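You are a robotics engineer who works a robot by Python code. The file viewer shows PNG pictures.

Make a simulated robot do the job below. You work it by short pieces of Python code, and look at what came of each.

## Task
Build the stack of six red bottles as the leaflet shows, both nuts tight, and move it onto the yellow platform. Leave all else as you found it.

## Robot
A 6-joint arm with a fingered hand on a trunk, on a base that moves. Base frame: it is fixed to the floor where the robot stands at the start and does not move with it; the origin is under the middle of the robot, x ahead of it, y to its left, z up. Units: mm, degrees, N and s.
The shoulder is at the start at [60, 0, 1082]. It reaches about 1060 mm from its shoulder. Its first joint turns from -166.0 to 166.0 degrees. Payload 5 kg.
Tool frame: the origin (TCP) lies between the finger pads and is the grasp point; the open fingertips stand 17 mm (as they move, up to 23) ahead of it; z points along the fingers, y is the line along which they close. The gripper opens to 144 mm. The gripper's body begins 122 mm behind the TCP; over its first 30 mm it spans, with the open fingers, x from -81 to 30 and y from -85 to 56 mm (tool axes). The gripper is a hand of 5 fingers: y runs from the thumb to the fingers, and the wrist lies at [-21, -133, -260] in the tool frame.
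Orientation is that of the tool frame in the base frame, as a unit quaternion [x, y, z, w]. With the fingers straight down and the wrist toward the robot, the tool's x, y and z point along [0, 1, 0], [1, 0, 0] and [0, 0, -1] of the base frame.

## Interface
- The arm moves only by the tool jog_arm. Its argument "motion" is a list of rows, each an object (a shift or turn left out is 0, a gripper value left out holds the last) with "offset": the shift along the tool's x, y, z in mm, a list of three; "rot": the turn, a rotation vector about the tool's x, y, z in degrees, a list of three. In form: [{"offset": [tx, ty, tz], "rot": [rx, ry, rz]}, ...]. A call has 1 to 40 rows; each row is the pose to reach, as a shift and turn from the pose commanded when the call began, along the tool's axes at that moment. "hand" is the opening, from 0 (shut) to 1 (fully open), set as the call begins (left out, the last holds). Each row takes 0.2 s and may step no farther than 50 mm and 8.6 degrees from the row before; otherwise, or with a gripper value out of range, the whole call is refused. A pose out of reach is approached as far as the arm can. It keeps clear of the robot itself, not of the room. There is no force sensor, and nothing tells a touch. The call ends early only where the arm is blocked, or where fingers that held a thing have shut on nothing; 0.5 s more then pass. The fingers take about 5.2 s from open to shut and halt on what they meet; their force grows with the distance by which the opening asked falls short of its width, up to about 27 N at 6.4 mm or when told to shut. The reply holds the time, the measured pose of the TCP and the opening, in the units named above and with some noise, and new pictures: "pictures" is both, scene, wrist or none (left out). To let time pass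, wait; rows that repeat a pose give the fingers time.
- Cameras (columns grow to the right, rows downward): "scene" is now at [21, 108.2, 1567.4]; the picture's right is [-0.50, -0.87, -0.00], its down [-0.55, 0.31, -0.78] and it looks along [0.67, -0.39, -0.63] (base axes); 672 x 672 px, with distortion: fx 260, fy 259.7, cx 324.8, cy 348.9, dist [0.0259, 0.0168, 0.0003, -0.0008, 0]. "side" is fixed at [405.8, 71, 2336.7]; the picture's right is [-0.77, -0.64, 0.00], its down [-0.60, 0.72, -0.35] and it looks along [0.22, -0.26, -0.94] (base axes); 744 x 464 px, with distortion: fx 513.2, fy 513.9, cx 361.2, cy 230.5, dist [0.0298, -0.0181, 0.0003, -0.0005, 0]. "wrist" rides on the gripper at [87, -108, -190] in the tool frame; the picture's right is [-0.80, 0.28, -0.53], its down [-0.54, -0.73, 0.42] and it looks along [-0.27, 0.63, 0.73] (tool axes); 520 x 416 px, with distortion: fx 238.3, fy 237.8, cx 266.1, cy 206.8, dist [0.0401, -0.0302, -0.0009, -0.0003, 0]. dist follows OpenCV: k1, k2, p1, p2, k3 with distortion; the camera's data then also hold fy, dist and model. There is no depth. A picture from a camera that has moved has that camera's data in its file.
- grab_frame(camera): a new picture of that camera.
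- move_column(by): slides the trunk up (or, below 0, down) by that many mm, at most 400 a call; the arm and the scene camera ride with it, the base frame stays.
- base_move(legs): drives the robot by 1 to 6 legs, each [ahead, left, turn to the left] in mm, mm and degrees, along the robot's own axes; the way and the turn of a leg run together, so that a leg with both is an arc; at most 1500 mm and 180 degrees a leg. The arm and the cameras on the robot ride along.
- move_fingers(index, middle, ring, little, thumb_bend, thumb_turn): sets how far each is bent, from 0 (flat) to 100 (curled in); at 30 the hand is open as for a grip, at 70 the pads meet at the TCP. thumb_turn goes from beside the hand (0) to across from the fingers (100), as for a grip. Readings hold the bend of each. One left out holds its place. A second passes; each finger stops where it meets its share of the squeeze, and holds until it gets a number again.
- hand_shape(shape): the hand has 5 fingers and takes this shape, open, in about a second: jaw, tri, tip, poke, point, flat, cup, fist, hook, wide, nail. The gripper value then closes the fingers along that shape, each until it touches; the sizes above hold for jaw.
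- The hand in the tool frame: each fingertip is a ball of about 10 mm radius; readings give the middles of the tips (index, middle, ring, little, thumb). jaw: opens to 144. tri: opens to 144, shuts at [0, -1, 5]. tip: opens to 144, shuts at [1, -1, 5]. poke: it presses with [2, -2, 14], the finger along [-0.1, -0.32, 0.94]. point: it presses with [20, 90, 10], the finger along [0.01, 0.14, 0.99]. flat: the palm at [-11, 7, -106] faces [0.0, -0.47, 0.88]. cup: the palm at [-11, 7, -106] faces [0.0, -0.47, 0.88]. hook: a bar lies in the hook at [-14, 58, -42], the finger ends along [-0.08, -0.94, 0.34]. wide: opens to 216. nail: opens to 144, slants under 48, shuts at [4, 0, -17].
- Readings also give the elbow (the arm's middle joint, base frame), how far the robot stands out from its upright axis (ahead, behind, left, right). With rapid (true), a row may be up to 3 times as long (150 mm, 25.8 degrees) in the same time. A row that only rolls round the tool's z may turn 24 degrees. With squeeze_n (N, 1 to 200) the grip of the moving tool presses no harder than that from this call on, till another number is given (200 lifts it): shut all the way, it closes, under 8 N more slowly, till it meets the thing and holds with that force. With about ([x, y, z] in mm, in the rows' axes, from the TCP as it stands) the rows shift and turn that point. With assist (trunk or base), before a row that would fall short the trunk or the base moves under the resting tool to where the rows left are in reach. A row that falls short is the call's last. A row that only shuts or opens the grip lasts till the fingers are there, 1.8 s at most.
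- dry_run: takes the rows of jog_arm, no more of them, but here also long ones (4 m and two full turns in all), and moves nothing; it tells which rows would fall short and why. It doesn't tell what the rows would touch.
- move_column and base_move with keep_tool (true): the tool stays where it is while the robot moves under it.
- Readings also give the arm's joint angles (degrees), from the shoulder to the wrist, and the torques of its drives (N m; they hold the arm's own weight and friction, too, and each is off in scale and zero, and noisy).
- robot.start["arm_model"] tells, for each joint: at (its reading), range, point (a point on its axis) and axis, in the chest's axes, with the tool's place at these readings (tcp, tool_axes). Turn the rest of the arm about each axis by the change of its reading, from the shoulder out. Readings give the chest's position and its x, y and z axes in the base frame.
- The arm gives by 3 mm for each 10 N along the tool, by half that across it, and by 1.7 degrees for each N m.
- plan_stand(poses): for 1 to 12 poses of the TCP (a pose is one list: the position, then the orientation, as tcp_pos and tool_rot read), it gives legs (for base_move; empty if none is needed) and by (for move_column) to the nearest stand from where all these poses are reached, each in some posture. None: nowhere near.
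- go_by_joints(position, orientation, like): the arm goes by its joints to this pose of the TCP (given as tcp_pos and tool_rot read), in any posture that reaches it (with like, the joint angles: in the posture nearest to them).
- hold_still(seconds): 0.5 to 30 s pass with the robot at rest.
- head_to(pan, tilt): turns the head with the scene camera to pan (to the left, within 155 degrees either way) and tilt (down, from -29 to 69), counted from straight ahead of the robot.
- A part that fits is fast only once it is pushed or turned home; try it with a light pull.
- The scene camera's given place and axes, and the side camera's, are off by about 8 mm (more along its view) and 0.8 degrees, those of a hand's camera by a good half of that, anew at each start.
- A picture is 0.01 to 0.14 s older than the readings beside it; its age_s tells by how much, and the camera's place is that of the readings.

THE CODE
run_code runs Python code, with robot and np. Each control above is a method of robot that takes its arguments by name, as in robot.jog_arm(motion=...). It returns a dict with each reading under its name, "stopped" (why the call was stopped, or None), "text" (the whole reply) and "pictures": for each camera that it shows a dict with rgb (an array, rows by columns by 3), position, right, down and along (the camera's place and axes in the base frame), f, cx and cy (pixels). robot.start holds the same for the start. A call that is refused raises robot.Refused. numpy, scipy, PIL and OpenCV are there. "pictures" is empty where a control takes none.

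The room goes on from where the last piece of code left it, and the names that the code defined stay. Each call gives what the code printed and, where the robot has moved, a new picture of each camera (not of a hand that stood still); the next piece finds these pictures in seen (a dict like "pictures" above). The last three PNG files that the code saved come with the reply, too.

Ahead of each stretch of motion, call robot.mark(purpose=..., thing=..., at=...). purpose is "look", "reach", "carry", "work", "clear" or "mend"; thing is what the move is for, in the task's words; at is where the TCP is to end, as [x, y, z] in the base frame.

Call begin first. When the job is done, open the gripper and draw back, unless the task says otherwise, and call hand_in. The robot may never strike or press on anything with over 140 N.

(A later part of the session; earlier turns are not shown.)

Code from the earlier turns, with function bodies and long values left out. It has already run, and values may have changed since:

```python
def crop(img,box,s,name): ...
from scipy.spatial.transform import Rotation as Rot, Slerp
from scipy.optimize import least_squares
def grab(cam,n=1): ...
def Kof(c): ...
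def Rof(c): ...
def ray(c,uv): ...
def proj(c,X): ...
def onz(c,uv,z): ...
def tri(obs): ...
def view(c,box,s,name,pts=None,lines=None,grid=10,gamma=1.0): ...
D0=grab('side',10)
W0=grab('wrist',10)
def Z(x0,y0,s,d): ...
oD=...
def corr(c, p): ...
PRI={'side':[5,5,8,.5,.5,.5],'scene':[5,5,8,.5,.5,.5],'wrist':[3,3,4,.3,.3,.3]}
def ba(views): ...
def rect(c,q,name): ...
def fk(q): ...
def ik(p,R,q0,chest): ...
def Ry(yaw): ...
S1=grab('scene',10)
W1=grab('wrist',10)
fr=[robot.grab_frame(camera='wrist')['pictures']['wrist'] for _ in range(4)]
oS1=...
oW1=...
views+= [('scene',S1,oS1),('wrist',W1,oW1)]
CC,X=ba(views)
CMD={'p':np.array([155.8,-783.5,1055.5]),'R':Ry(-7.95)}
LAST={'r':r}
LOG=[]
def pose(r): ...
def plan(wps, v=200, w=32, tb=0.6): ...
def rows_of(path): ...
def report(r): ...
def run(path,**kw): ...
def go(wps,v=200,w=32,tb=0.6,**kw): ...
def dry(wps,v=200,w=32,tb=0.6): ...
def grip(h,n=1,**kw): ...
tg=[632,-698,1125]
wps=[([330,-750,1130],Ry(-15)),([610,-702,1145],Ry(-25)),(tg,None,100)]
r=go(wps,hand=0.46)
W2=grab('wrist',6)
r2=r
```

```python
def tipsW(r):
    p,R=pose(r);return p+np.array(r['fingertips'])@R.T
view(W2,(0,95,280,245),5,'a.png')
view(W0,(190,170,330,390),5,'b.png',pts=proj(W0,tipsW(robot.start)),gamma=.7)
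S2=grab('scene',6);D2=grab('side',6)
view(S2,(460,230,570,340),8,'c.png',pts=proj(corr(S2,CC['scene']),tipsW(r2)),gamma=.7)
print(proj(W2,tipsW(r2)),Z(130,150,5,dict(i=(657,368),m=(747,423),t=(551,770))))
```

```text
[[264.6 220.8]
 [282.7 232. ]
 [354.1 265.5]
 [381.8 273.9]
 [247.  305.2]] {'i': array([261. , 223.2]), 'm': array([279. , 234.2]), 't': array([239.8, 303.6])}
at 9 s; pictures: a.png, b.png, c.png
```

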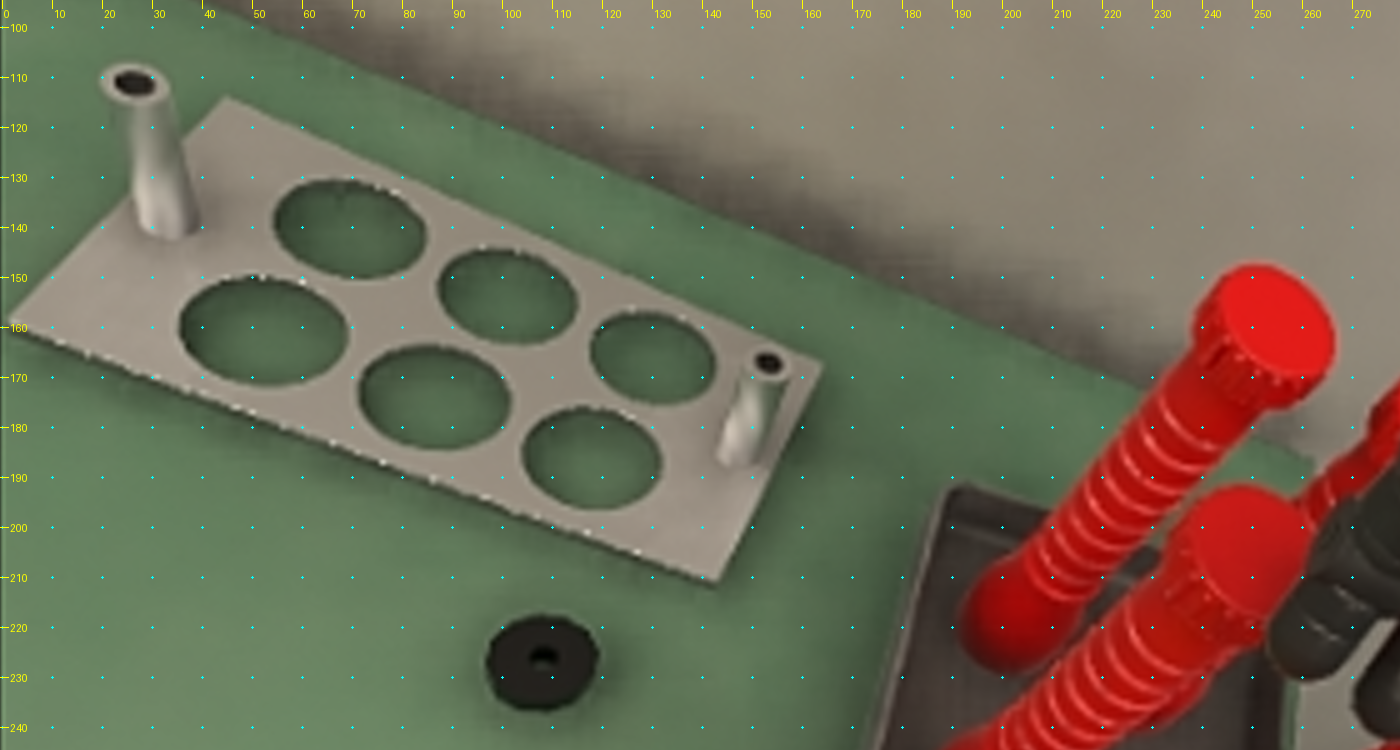

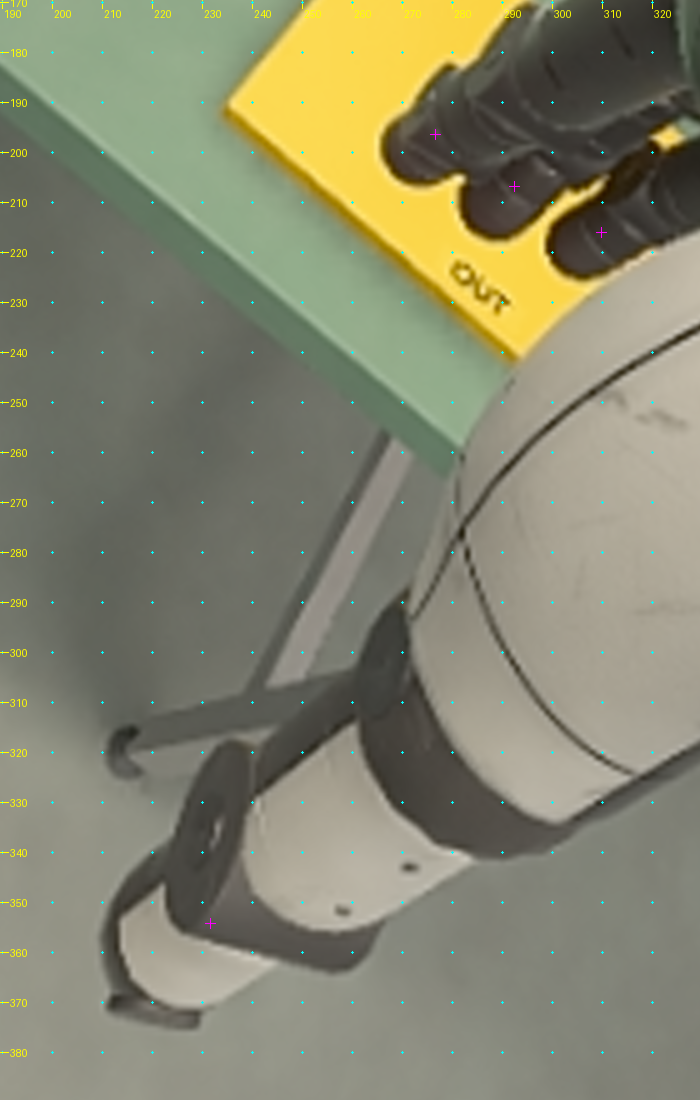

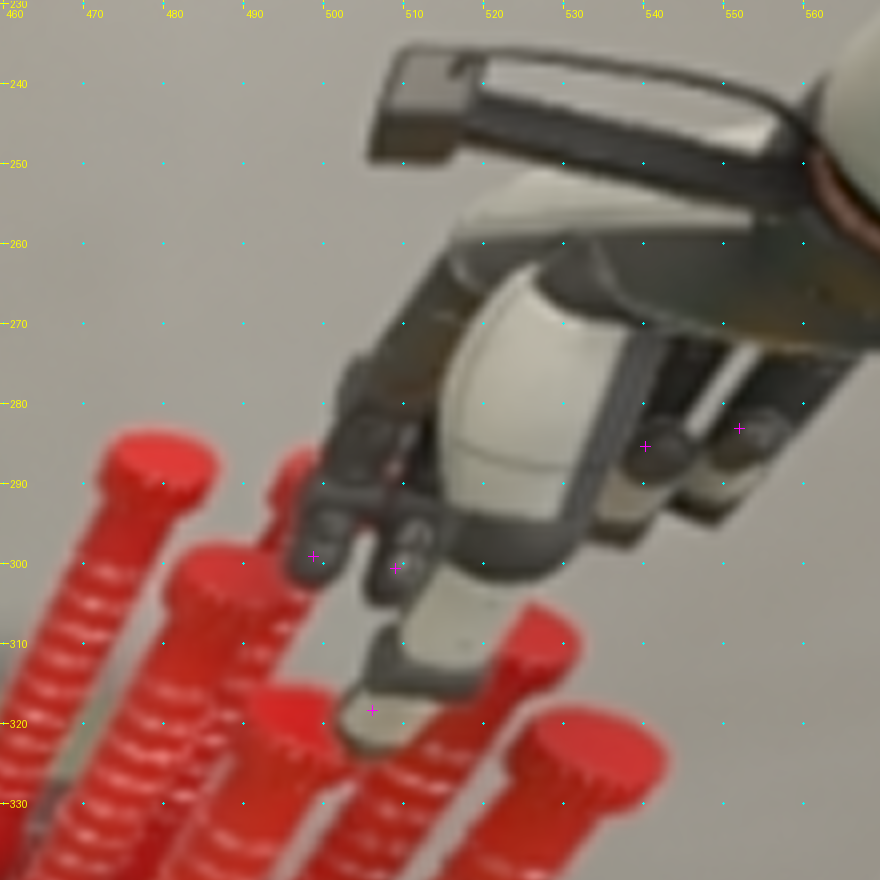

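```python
oW2={**Z(0,95,5,dict(pFL=(226,94),pNL=(5,319),pNR=(718,581),pFR=(825,364),sL=(134,83),sR=(768,364),n2=(542,662),A=(1275,321))),**Z(130,150,5,dict(E=(555,607),C=(599,276),yFR=(268,1047)))}
views.append(('wrist',W2,oW2))
FIX=[(0+2,tipsW(robot.start)[:3],np.array(list(Z(225,100,6,dict(i=(293,597),m=(386,662),r=(490,713))).values())),1.2),
     (5,tipsW(r2)[:2],np.array([[261,223.2],[279,234.2]]),1.2)]
GR=[list('ABCDEF'),['bNL','bNR','bFR','bFL'],['hL','hR'],['n1','n2'],['pFL','pNL','pNR','pFR'],['H1','H2','H3','H4'],['yFL','yNL','yFR','yNR'],['sL','sR'],['rL','rR']]
def ba2(views,verbose=True):
    names=sorted({k for v in views for k in v[2] if sum(k in w[2] for w in views)>1})
    X0=np.array([tri([(c,o[k]) for _,c,o in views if k in o])[0] for k in names]);cams=['side','scene','wrist'];nv=len(views);o0=18+6*nv
    pre=[]
    for n,c,o in views:
        ks=[k for k in o if k in names];pre.append(([names.index(k) for k in ks],np.array([o[k] for k in ks])))
    def cam(x,j):
        i=cams.index(views[j][0]);return corr(views[j][1],x[6*i:6*i+6]+x[18+6*j:24+6*j])
    def res(x):
        r=[];X=x[o0:].reshape(-1,3);cs=[cam(x,j) for j in range(nv)]
        for j in range(nv): r.append(((proj(cs[j],X[pre[j][0]])-pre[j][1])/0.3).ravel())
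        for j,P,uv,sg in FIX: r.append(((proj(cs[j],P)-uv)/sg).ravel())
        for i,n in enumerate(cams): r.append(x[6*i:6*i+6]/PRI[n])
        r.append((x[18:o0].reshape(-1,6)/[.6,.6,.6,.12,.12,.12]).ravel())
        for grp in GR:
            z=X[[names.index(k) for k in grp if k in names],2]; r.append((z-z.mean())/0.3)
        r.append([(X[names.index('bNR'),2]-X[names.index('pNL'),2]-1)/1.5])
        return np.concatenate(r)
    s=least_squares(res,np.r_[np.zeros(o0),X0.ravel()],loss='soft_l1',f_scale=1.5,x_scale='jac')
    CC={n:s.x[6*i:6*i+6] for i,n in enumerate(cams)};X=dict(zip(names,s.x[o0:].reshape(-1,3)));cs=[cam(s.x,j) for j in range(nv)]
    print('rms',np.sqrt(np.mean(s.fun**2)))
    for k in CC: print(k,np.round(CC[k],2).tolist())
    if verbose:
        print(np.round(s.x[18:o0].reshape(-1,6),2).tolist())
        for k in X: print(k,X[k],round(max(np.linalg.norm(proj(cs[j],X[k])-views[j][2][k]) for j in range(nv) if k in views[j][2]),1),end=' | ')
        for j,P,uv,sg in FIX: print('fix',np.round(proj(cs[j],P)-uv,1).tolist())
    return CC,X,cs
CC,X,CS=ba2(views);Dc=CS[0]
# bottle profile check
def circ(c,ctr,rad,n=48,R=np.eye(3)):
    a=np.linspace(0,2*np.pi,n+1);return proj(c,np.array(ctr)+rad*np.c_[np.cos(a),np.sin(a),0*a]@R.T)
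c=CS[5];L=[]
for k in 'EAC':
    e=X[k];L+=[circ(c,e,19),circ(c,e-[0,0,16],19),circ(c,[e[0],e[1],862],22)]
view(W2,(160,140,290,320),7,'a.png',lines=L)
```

```text
rms 0.7081279550974459
side [0.8, -0.73, -2.31, 0.22, -0.19, -0.7]
scene [8.17, 3.55, 3.56, -0.98, -0.01, 0.25]
wrist [4.9, -2.42, -3.49, 0.11, -0.27, -0.56]
[[0.01, -0.01, -0.01, 0.01, -0.01, -0.03], [-0.05, -0.04, -0.31, -0.03, 0.0, 0.03], [0.48, 0.02, 0.21, -0.01, -0.09, 0.1], [0.13, 0.08, 0.34, -0.01, -0.0, -0.01], [-0.33, -0.09, -0.8, 0.06, 0.03, -0.01], [0.02, -0.02, 0.35, -0.03, 0.01, -0.2]]
A [ 793.3 -719.8 1089.1] 0.3 | B [ 775.1 -779.6 1089.1] 0.4 | C [ 715.6 -709.  1089.1] 0.7 | D [ 675.9 -788.7 1089.1] 0.3 | E [ 631.9 -694.6 1088.9] 1.2 | F [ 613.8 -778.1 1088.9] 0.4 | H1 [ 894.1 -178.6  860.7] 0.3 | H2 [ 874.2 -317.5  860.8] 0.5 | H3 [ 668.8 -287.4  860.6] 0.4 | H4 [ 688.1 -148.5  860.6] 0.5 | bFL [647.7  84.2 857.1] 0.2 | bFR [ 575.4 -119.1  857.1] 0.2 | bNL [536.3 124.8 857.2] 0.3 | bNR [463.6 -78.5 857.2] 0.3 | hL [ 600.5 -184.   857.2] 0.4 | hR [ 570.5 -370.2  857.1] 0.2 | n1 [ 840.2 -232.   860.2] 0.3 | n2 [ 749.1 -560.   860.1] 0.2 | oFL [ 610.4 -254.9  899.3] 0.3 | oFR [ 601.3 -305.8  901.3] 0.4 | oNL [ 569.9 -248.1  897.8] 0.6 | oNR [ 560.6 -298.7  899. ] 0.6 | pFL [ 951.3 -422.   855.9] 0.5 | pFR [ 902.9 -633.3  855.9] 0.5 | pNL [ 839.4 -396.8  855.9] 1.0 | pNR [ 791.9 -608.   855.9] 0.8 | rL [ 587.4   92.1 1136.6] 0.8 | rR [ 524.2  -85.2 1136.7] 0.2 | sL [ 892.3 -422.9  921.8] 0.4 | sR [ 850.3 -606.7  921.8] 0.4 | yFL [ 581.2 -427.5  859.9] 0.2 | yFR [ 541.4 -705.4  859.9] 0.3 | yNL [ 383.8 -399.   859.7] 0.4 | yNR [ 343.3 -676.5  859.9] 0.2 | fix [[0.1, -0.0], [0.4, -0.4], [0.3, 0.2]]
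fix [[0.0, -0.1], [-0.2, 0.2]]
at 9 s; pictures: a.png
```

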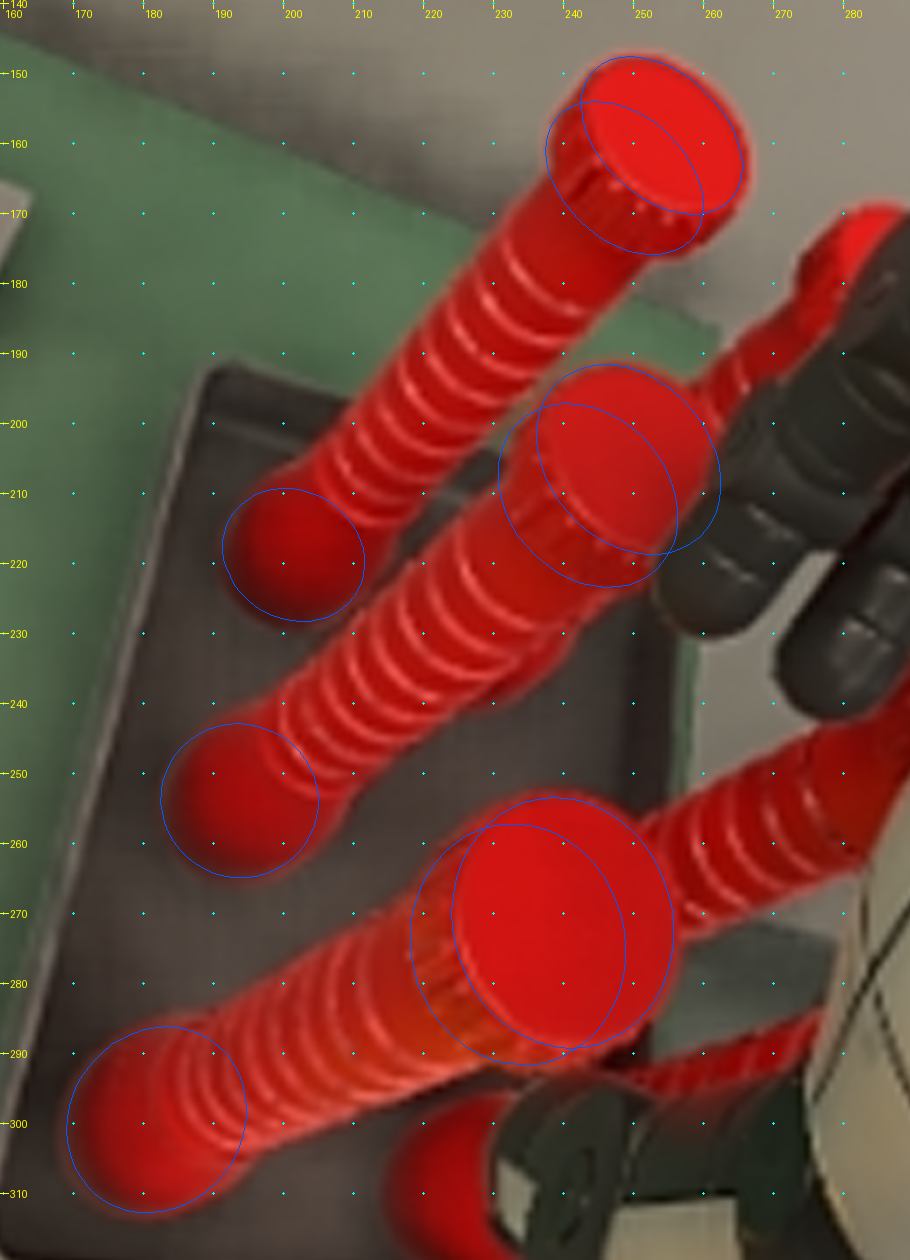

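```python
def sync(n=30):
    L=LOG[-n:]
    def f(x):
        G=Rot.from_rotvec(np.radians(x[3:])).as_matrix();o=[]
        for p,R,r in L:
            pm,Rm=pose(r);o+=list((G@(p-CMD['p'])+CMD['p']+x[:3]-pm)/0.7)+list(np.degrees(Rot.from_matrix(G@R@Rm.T).as_rotvec())/0.2)
        return np.r_[o,x[:3]/2,x[3:]/0.2]
    x=least_squares(f,np.zeros(6),loss='soft_l1').x;G=Rot.from_rotvec(np.radians(x[3:])).as_matrix();c=CMD['p'].copy()
    for i,(p,R,r) in enumerate(LOG): LOG[i]=(G@(p-c)+c+x[:3],G@R,r)
    CMD['p']=c+x[:3];CMD['R']=G@CMD['R'];print('sync',np.round(x,2).tolist())
sync()
OFFB=np.array([-0.5,1.4,-3.5])  # cap top centre in tool frame
R=Ry(-25);tg=X['E']-R@OFFB
r=go([(tg,R)],v=70)
W3=grab('wrist',4);r3=r
r=grip(0.0,squeeze_n=16)
W4=grab('wrist',4);r4=r
def cw(c): return corr(c,CC['wrist'])
for W,n in ((W3,'a.png'),(W4,'b.png')):
    c=cw(W);L=[]
    for k in 'EC':
        e=X[k];L+=[circ(c,e,19.5),circ(c,e-[0,0,16],19.5),circ(c,[e[0],e[1],862],22)]
    view(W,(160,190,310,330),7,n,lines=L,pts=proj(c,tipsW(r)) if W is W4 else None)
```

```text
sync [1.64, 0.72, 0.63, 0.1, 0.06, -0.03]
t 10.6 stopped None tcp [ 630.9 -693.1 1085.9] err [0.  0.4 0.5] roterr [0.23, 0.28, -0.07] gap 65.8
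  q [30.3, 8.9, 0.0, 97.4, 1.4, 44.6, -32.2] tq [-0.58, -17.36, -0.16, -23.65, 0.51, -2.33, -0.05] chest [50.3, -340.3, 1082.5]
  tips [[11.4, 43.2, 6.5], [-13.0, 43.3, 5.6], [-34.1, -10.5, -77.8], [-51.4, -10.6, -87.3], [-0.1, -44.7, 4.6]] bend [51.0, 52.0, 95.0, 96.0, 52.0, 100.0]
t 12.7 stopped None tcp [ 630.9 -693.  1086. ] err [0.  0.5 0.6] roterr [0.19, 0.12, -0.07] gap 28.1
  q [30.2, 8.9, 0.0, 97.4, 1.4, 44.5, -32.2] tq [-0.24, -17.52, -0.31, -24.06, 0.47, -2.15, -0.08] chest [50.3, -340.3, 1082.5]
  tips [[12.6, 24.5, 6.3], [-13.3, 24.7, 6.2], [-34.6, -10.3, -85.4], [-51.0, -9.9, -94.5], [0.7, -27.2, 5.0]] bend [62.0, 62.0, 98.0, 99.0, 62.0, 100.0]
at 13 s; pictures: scene, wrist, side, a.png, b.png
```

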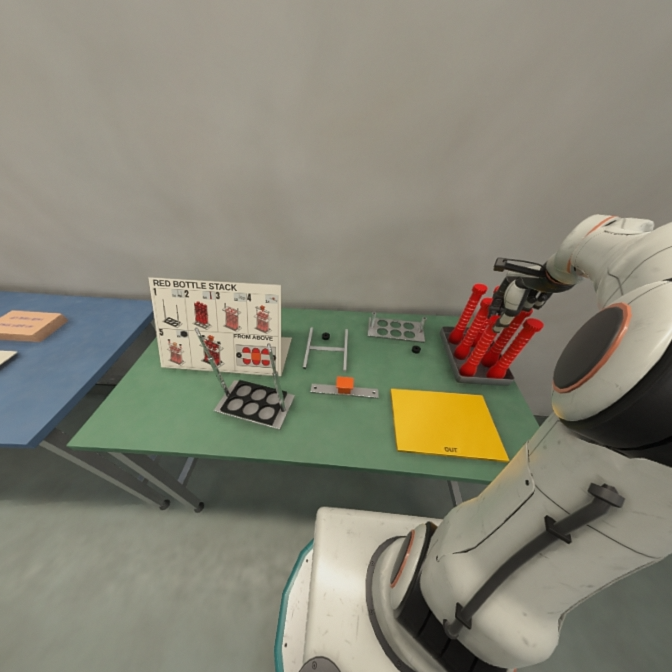

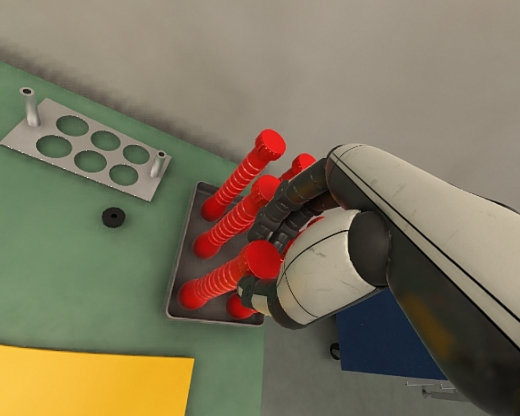

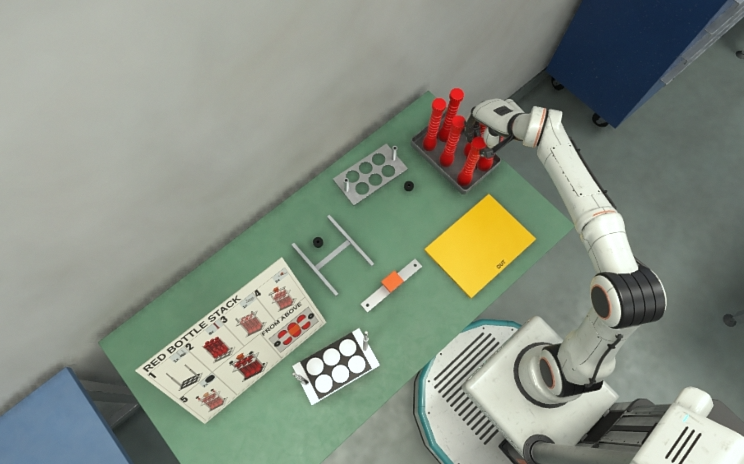

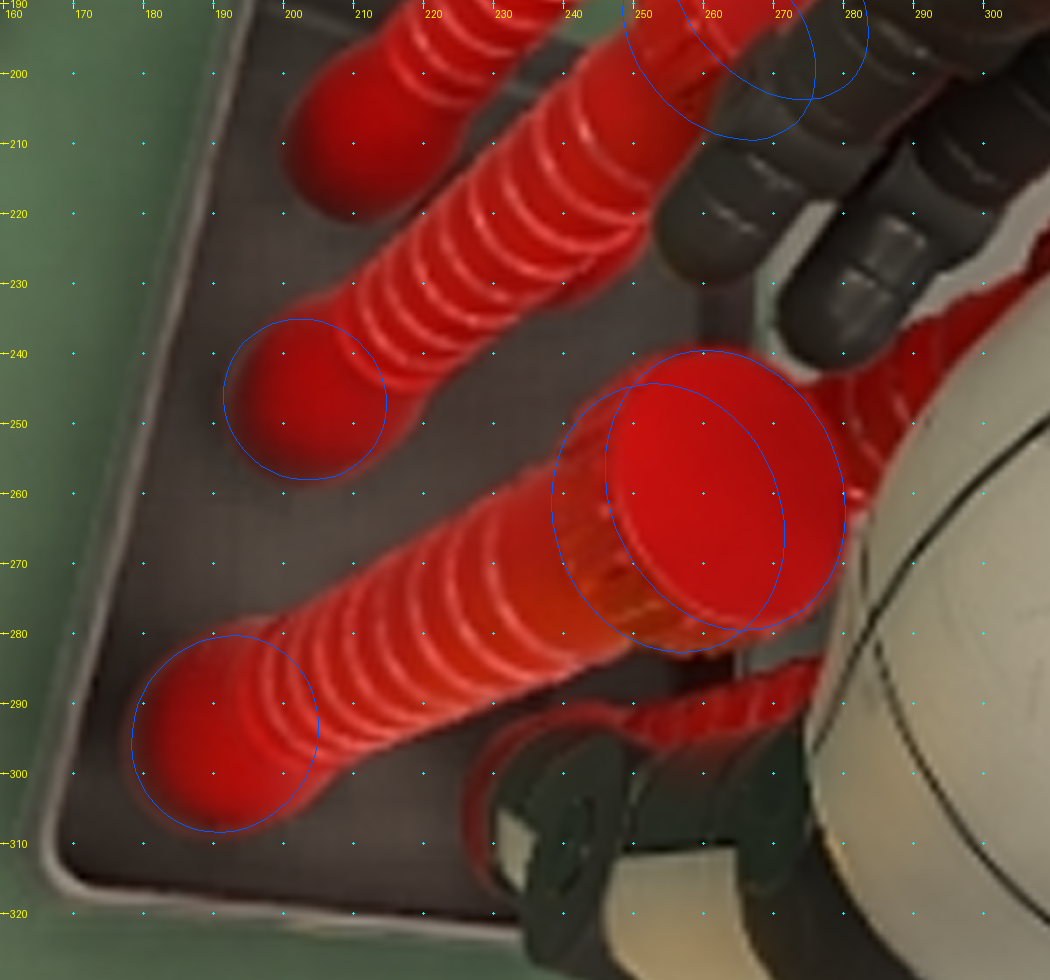

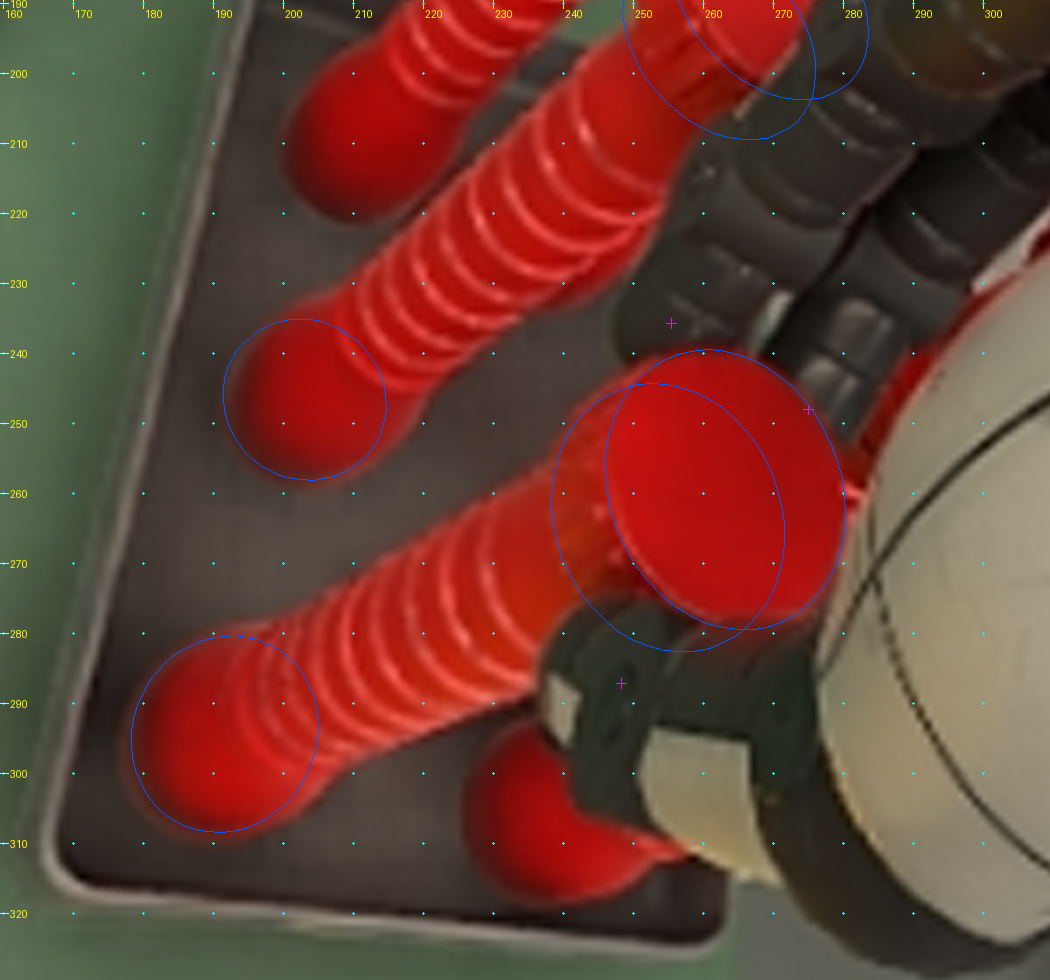

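```python
p,R=pose(r4);S4=grab('scene',6);D4=grab('side',6)
def tl(p,R,P): return p+np.array(P,float)@R.T
Sc4=corr(S4,CC['scene'])
for c,box,s,n in ((Sc4,(460,250,570,350),9,'a.png'),(corr(D4,CC['side']),(450,90,540,170),11,'b.png'),(cw(W4),(220,180,400,350),5,'c.png')):
    L=[proj(c,tl(p,R,[[-42.5,-26,z] for z in (-51,0,50)]))]
    L+=[proj(c,tl(p,R,[[x,-45,-51] for x in (-40,20)]))]
    view(c,box,s,n,lines=L,pts=proj(c,tl(p,R,[[x,-45,-51] for x in (-40,-20,0,20)]+r4['fingertips'])),gamma=.7)
```

```text
at 13 s; pictures: a.png, b.png, c.png
```

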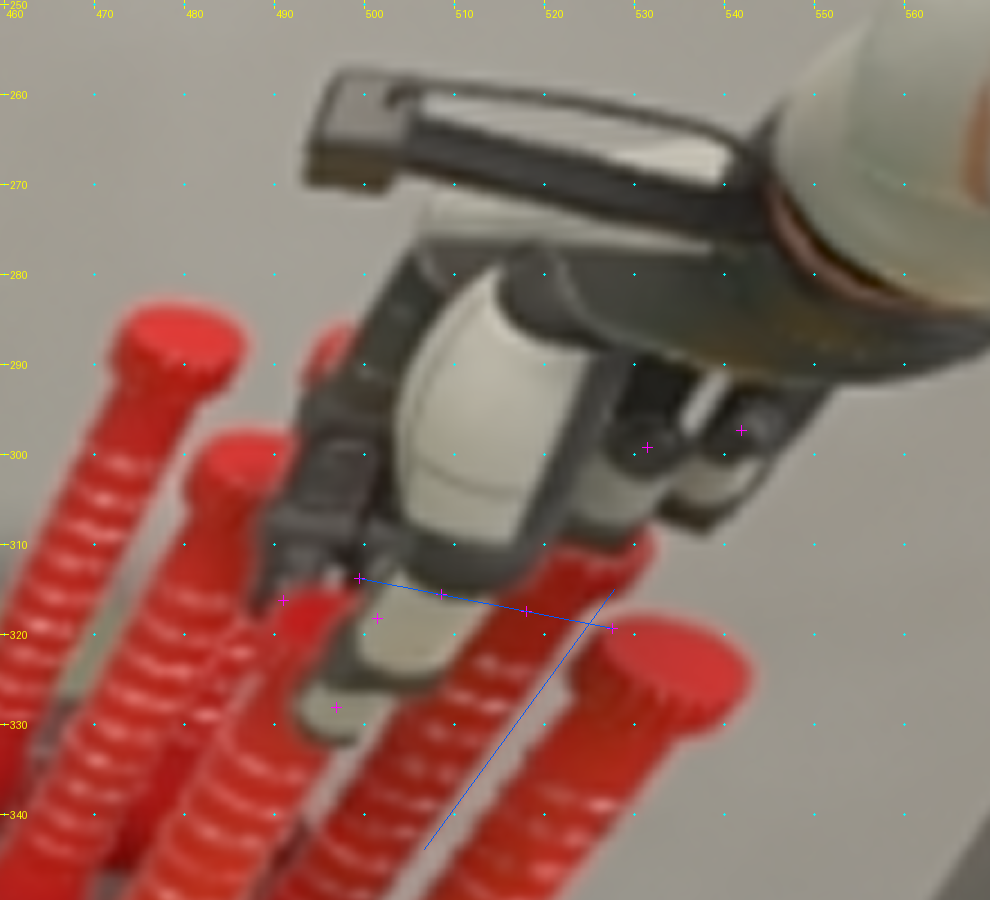

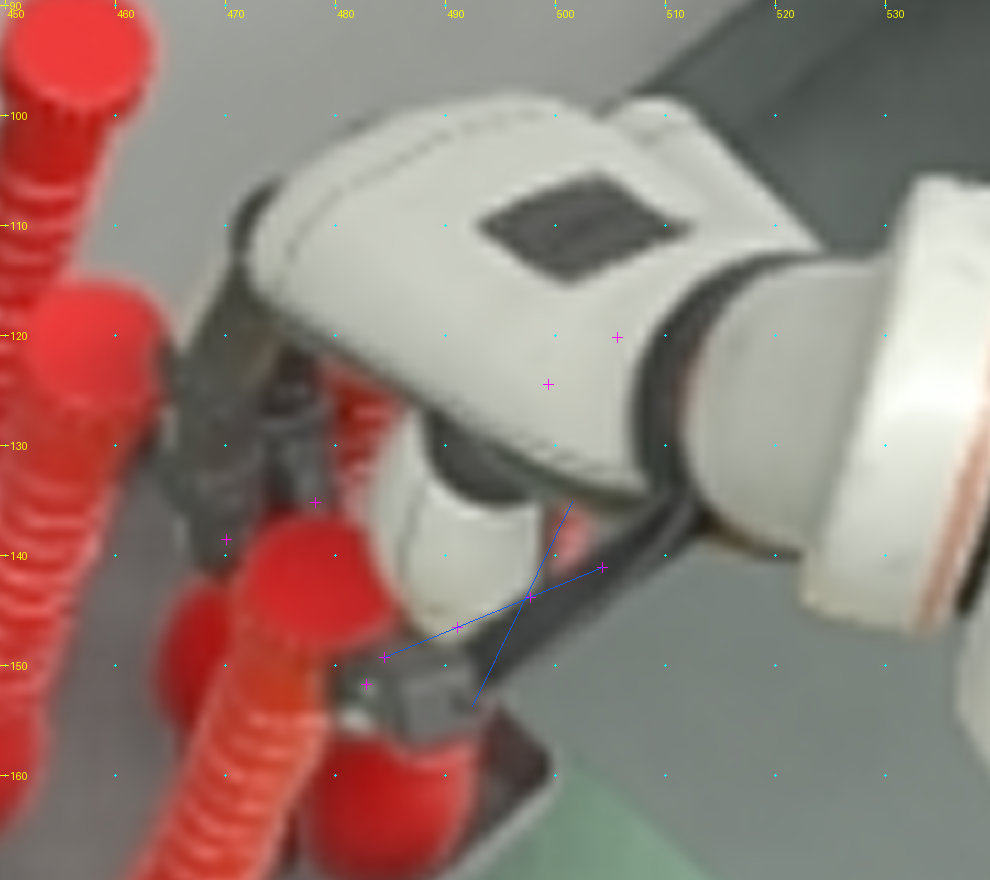

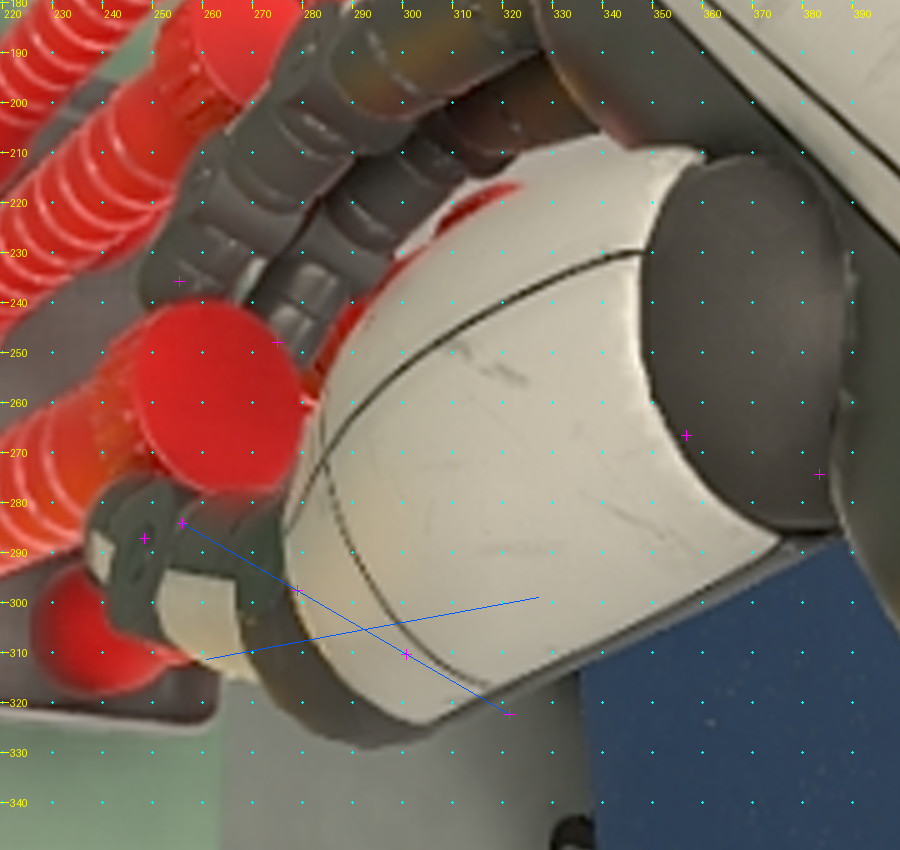

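```python
def frame():
    c=np.mean([X[k] for k in ('bFL','bFR','bNL','bNR')],0);l=X['bFL']+X['bNL']-X['bFR']-X['bNR'];l[2]=0;l/=np.linalg.norm(l)
    return c,l,np.array([l[1],-l[0],0])
BC,BL,BF=frame();YB=np.degrees(np.arctan2(BF[1],BF[0]));print(BC,YB)
def B(l,f,z): p=BC+l*BL+f*BF;p[2]=z;return p
PK=dict(FR=(-52.5,26.25),NR=(-52.5,-26.25),NM=(0,-26.25),FM=(0,26.25),NL=(52.5,-26.25),FL=(52.5,26.25))
R=Ry(YB+3);o=R@OFFB;o[2]=0
wps=[(CMD['p']+[0,0,78],None,110),(B(-125,56,1164),R,220),(B(-58,40,1150)-o,None,110),(B(*PK['FR'],1114)-o,None,70)]
dry(wps)
robot.mark(purpose='carry',thing='first red bottle',at=list(B(*PK['FR'],1086)))
r=go(wps);r5=r
W5=grab('wrist',6);D5=grab('side',6);S5=grab('scene',6)
def baselines(c,z=867):
    L=[circ(c,B(*v,z),23.7) for v in PK.values()]
    L+=[proj(c,np.array([X[k] for k in ('bFL','bFR','bNR','bNL','bFL')]))]
    L+=[circ(c,X[k],4) for k in ('rL','rR')]
    return L
def botlines(c,r):
    p,R=pose(r);return [circ(c,p+R@OFFB,19.5),circ(c,p+R@(OFFB+[0,0,227]),22)]
view(W5,(90,190,310,380),6,'a.png',lines=baselines(cw(W5))+botlines(cw(W5),r))
view(D5,(280,300,400,410),8,'b.png',lines=baselines(Dc)+botlines(Dc,r))
c=corr(S5,CC['scene']);view(S5,(190,300,330,440),7,'c.png',lines=baselines(c)+botlines(c,r))
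```

```text
[555.7   2.9 857.1] -19.6245372105947
26 every row is in reach
fingertips at the last pose, as now bent (base frame): [[587.0, -49.0, 1109.0], [581.0, -73.0, 1109.0], [541.0, -85.0, 1200.0], [536.0, -100.0, 1209.0], [535.0, -45.0, 1110.0]]
t 18.9 stopped None tcp [ 560.7  -55.6 1114.3] err [-0.9 -1.1  0.3] roterr [0.02, 0.16, 0.04] gap 28.1
  q [-52.2, -0.6, 0.0, 104.4, -56.7, 72.4, 54.5] tq [-0.03, -14.29, -0.43, -22.6, -2.07, -1.77, -0.14] chest [50.4, -338.1, 1083.0]
  tips [[12.6, 24.5, 6.3], [-13.3, 24.7, 6.2], [-35.8, -7.4, -93.0], [-52.1, -8.5, -99.6], [1.0, -26.9, 4.4]] bend [62.0, 62.0, 100.0, 100.0, 62.0, 100.0]
at 19 s; pictures: scene, wrist, side, a.png, b.png, c.png
```

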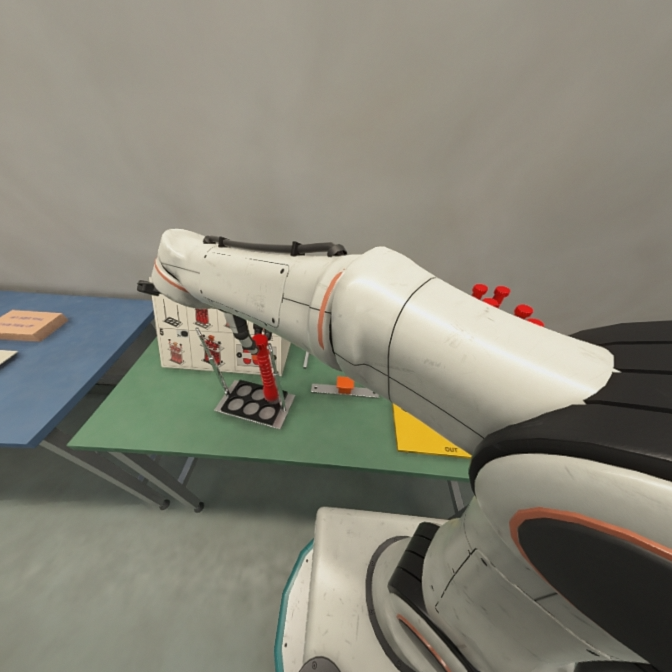

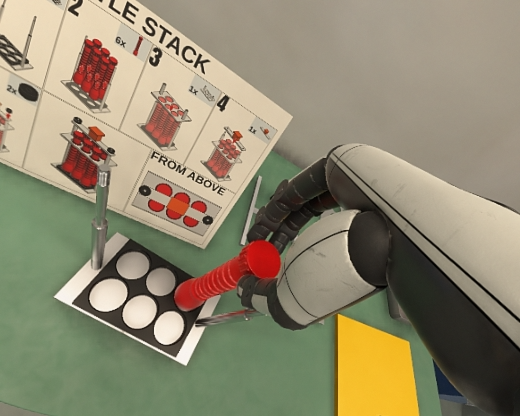

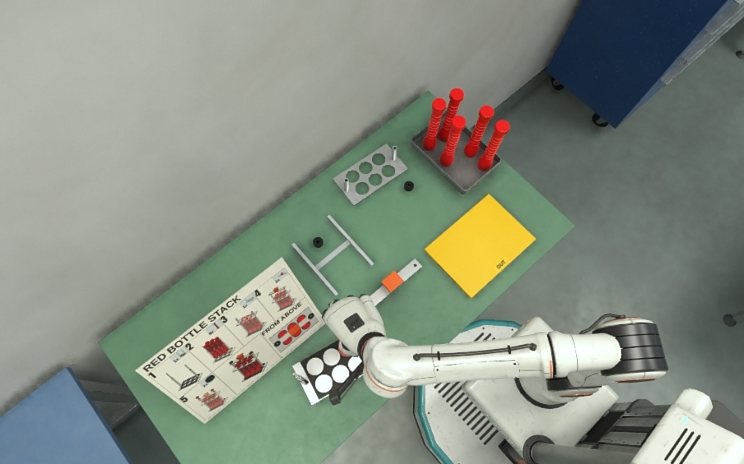

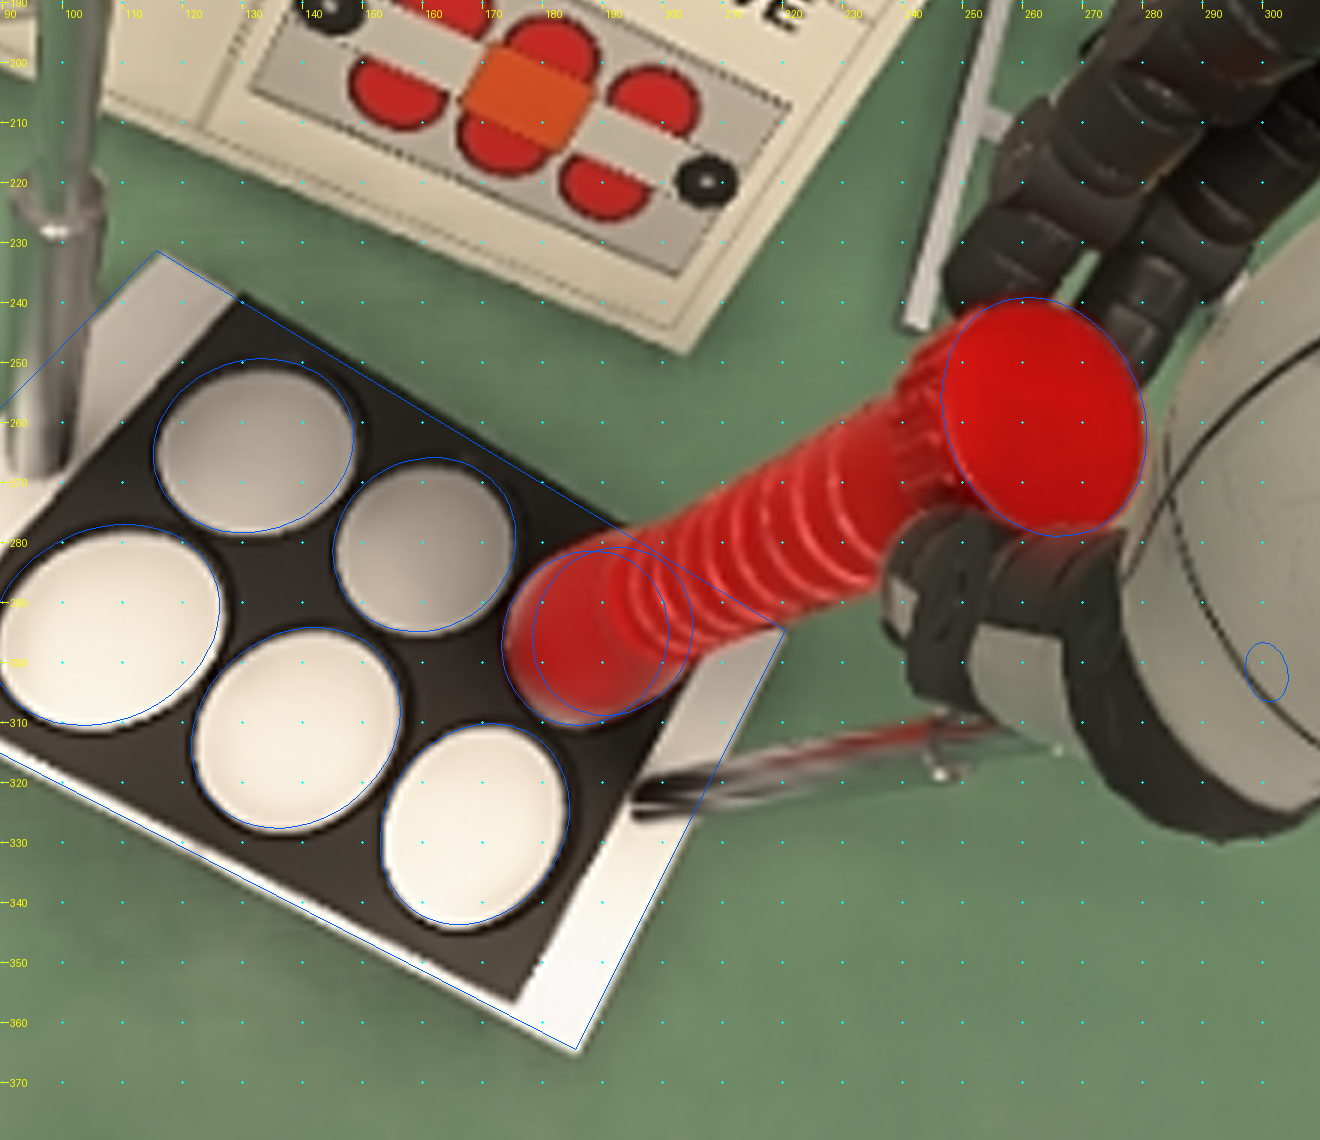

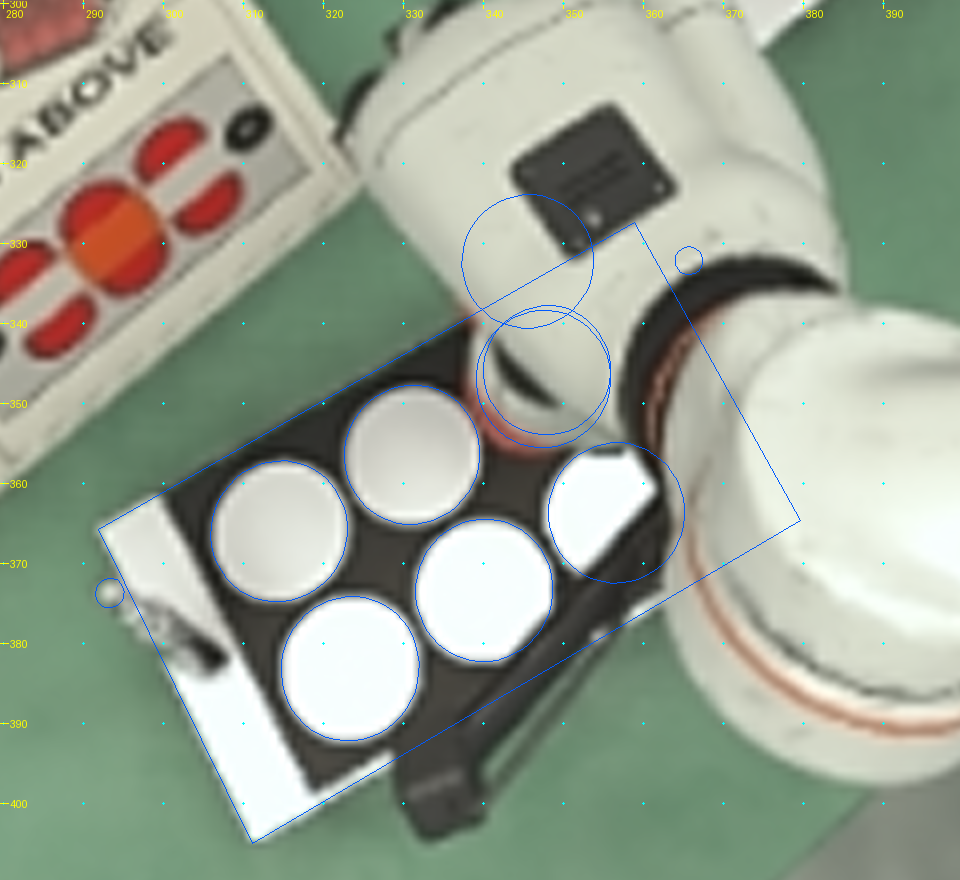

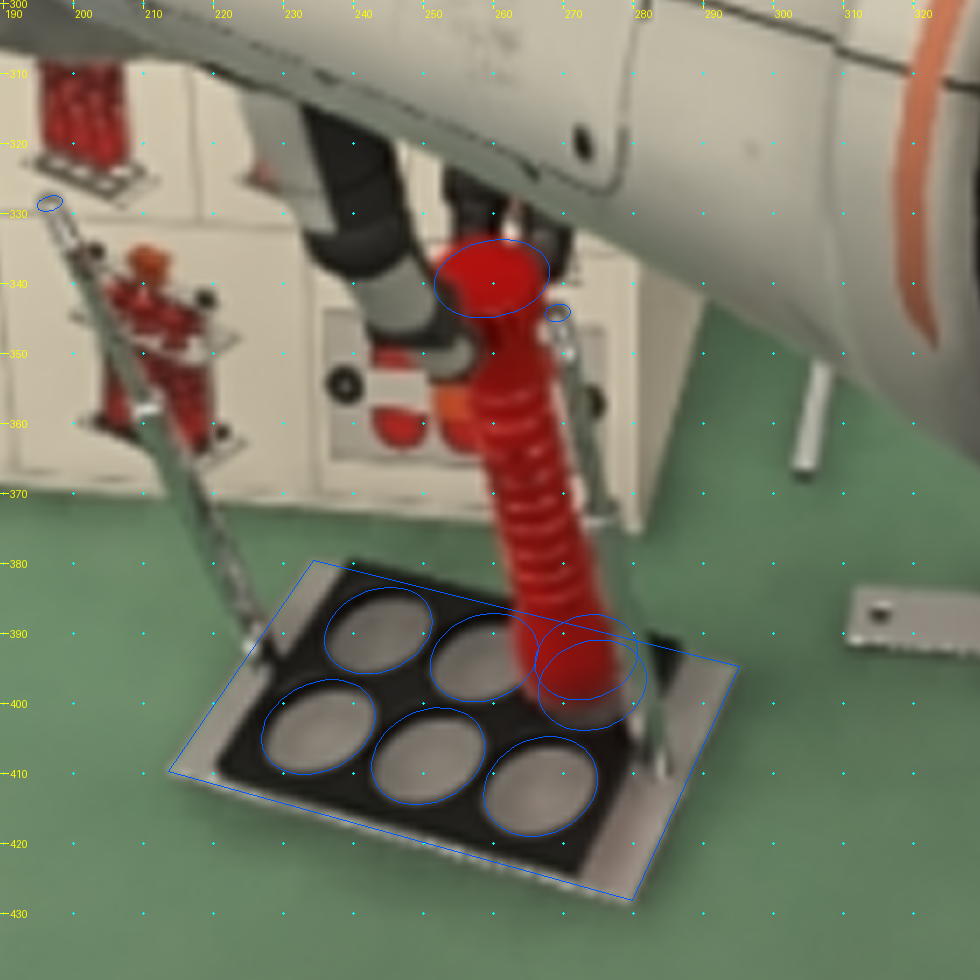

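```python
from scipy.ndimage import map_coordinates
def redness(c):
    a=np.asarray(c['rgb'],float);return a[...,0]-np.maximum(a[...,1],a[...,2])
def edgepts(c,ctr,angs,r0,r1):
    m=redness(c);o=[]
    for a in np.radians(angs):
        t=np.arange(r0,r1,0.1);P=np.array(ctr)+t[:,None]*[np.cos(a),np.sin(a)]
        v=map_coordinates(m,[P[:,1],P[:,0]],order=1)
        th=0.36*v[:10].mean()+0.64*max(v[-10:].min(),0);i=np.argmax(v<th)
        if v[-10:].min()<45 and i>0: o.append(P[i])
    return np.array(o)
def toolcam(c,r):
    p,R=pose(r);c=cw(c);o=dict(c);o['position']=R.T@(c['position']-p)
    for k in ('right','down','along'): o[k]=R.T@c[k]
    return o
TCs=[toolcam(c,r) for c,r in ((W0,robot.start),(W2,r2),(W3,r3),(W4,r4),(W5,r5))]
for t in TCs: print(t['position'],np.round(t['along'],4).tolist())
TC=dict(TCs[0])
for k in ('position','right','down','along'): TC[k]=np.mean([t[k] for t in TCs],0)
def foot(c,zf=220):
    x=np.array([-0.5,1.4,22.5])
    for it in range(3):
        ctr=proj(TC,[x[0],x[1],zf]);P=edgepts(c,ctr,np.arange(75,250,6),6,21);Q=onz(TC,P,zf)[:,:2]
        s=least_squares(lambda x:np.r_[np.linalg.norm(Q-x[:2],axis=1)-x[2],(x[2]-22.8)*1.0],x,loss='soft_l1',f_scale=.5);x=s.x
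    return x,len(P),round(float(np.std(s.fun)),2)
def cap(c,zf=-3.5):
    x=np.array([-0.5,1.4,19.7])
    for it in range(2):
        ctr=proj(TC,[x[0],x[1],zf]);P=edgepts(c,ctr,np.r_[np.arange(-100,-25,5),np.arange(10,50,5)],12,25);Q=onz(TC,P,zf)[:,:2]
        s=least_squares(lambda x:np.r_[np.linalg.norm(Q-x[:2],axis=1)-x[2],(x[2]-19.8)*5.0],x,loss='soft_l1',f_scale=.5);x=s.x
    return x,len(P),round(float(np.std(s.fun)),2)
for W in (W3,W4,W5): print(foot(W),cap(W))
p,R=pose(r3);print('expected foot in W3',R.T@(X['E']-[0,0,223.5]-p))
view(W5,(0,0,300,260),4.5,'a.png',grid=0)
```

```text
[  85.8 -107.5 -194.8] [-0.2625, 0.628, 0.7326]
[  85.4 -106.4 -196.3] [-0.2608, 0.627, 0.7341]
[  85.9 -106.6 -194.8] [-0.2623, 0.628, 0.7327]
[  86.  -106.1 -194.9] [-0.2629, 0.6262, 0.734]
[  86.5 -107.5 -195.8] [-0.2618, 0.6277, 0.7331]
(array([-2.3,  3.9, 22.9]), 30, 0.19) (array([-2.1,  2.7, 19.8]), 20, 1.88)
(array([-2.4,  3. , 23. ]), 30, 0.14) (array([-1.3,  1.6, 19.8]), 22, 0.55)
(array([ 4.6, -1.6, 22.5]), 30, 0.43) (array([-0.8,  1.4, 19.8]), 23, 0.14)
expected foot in W3 [ -1.2   2.9 220.5]
at 19 s; pictures: a.png
```

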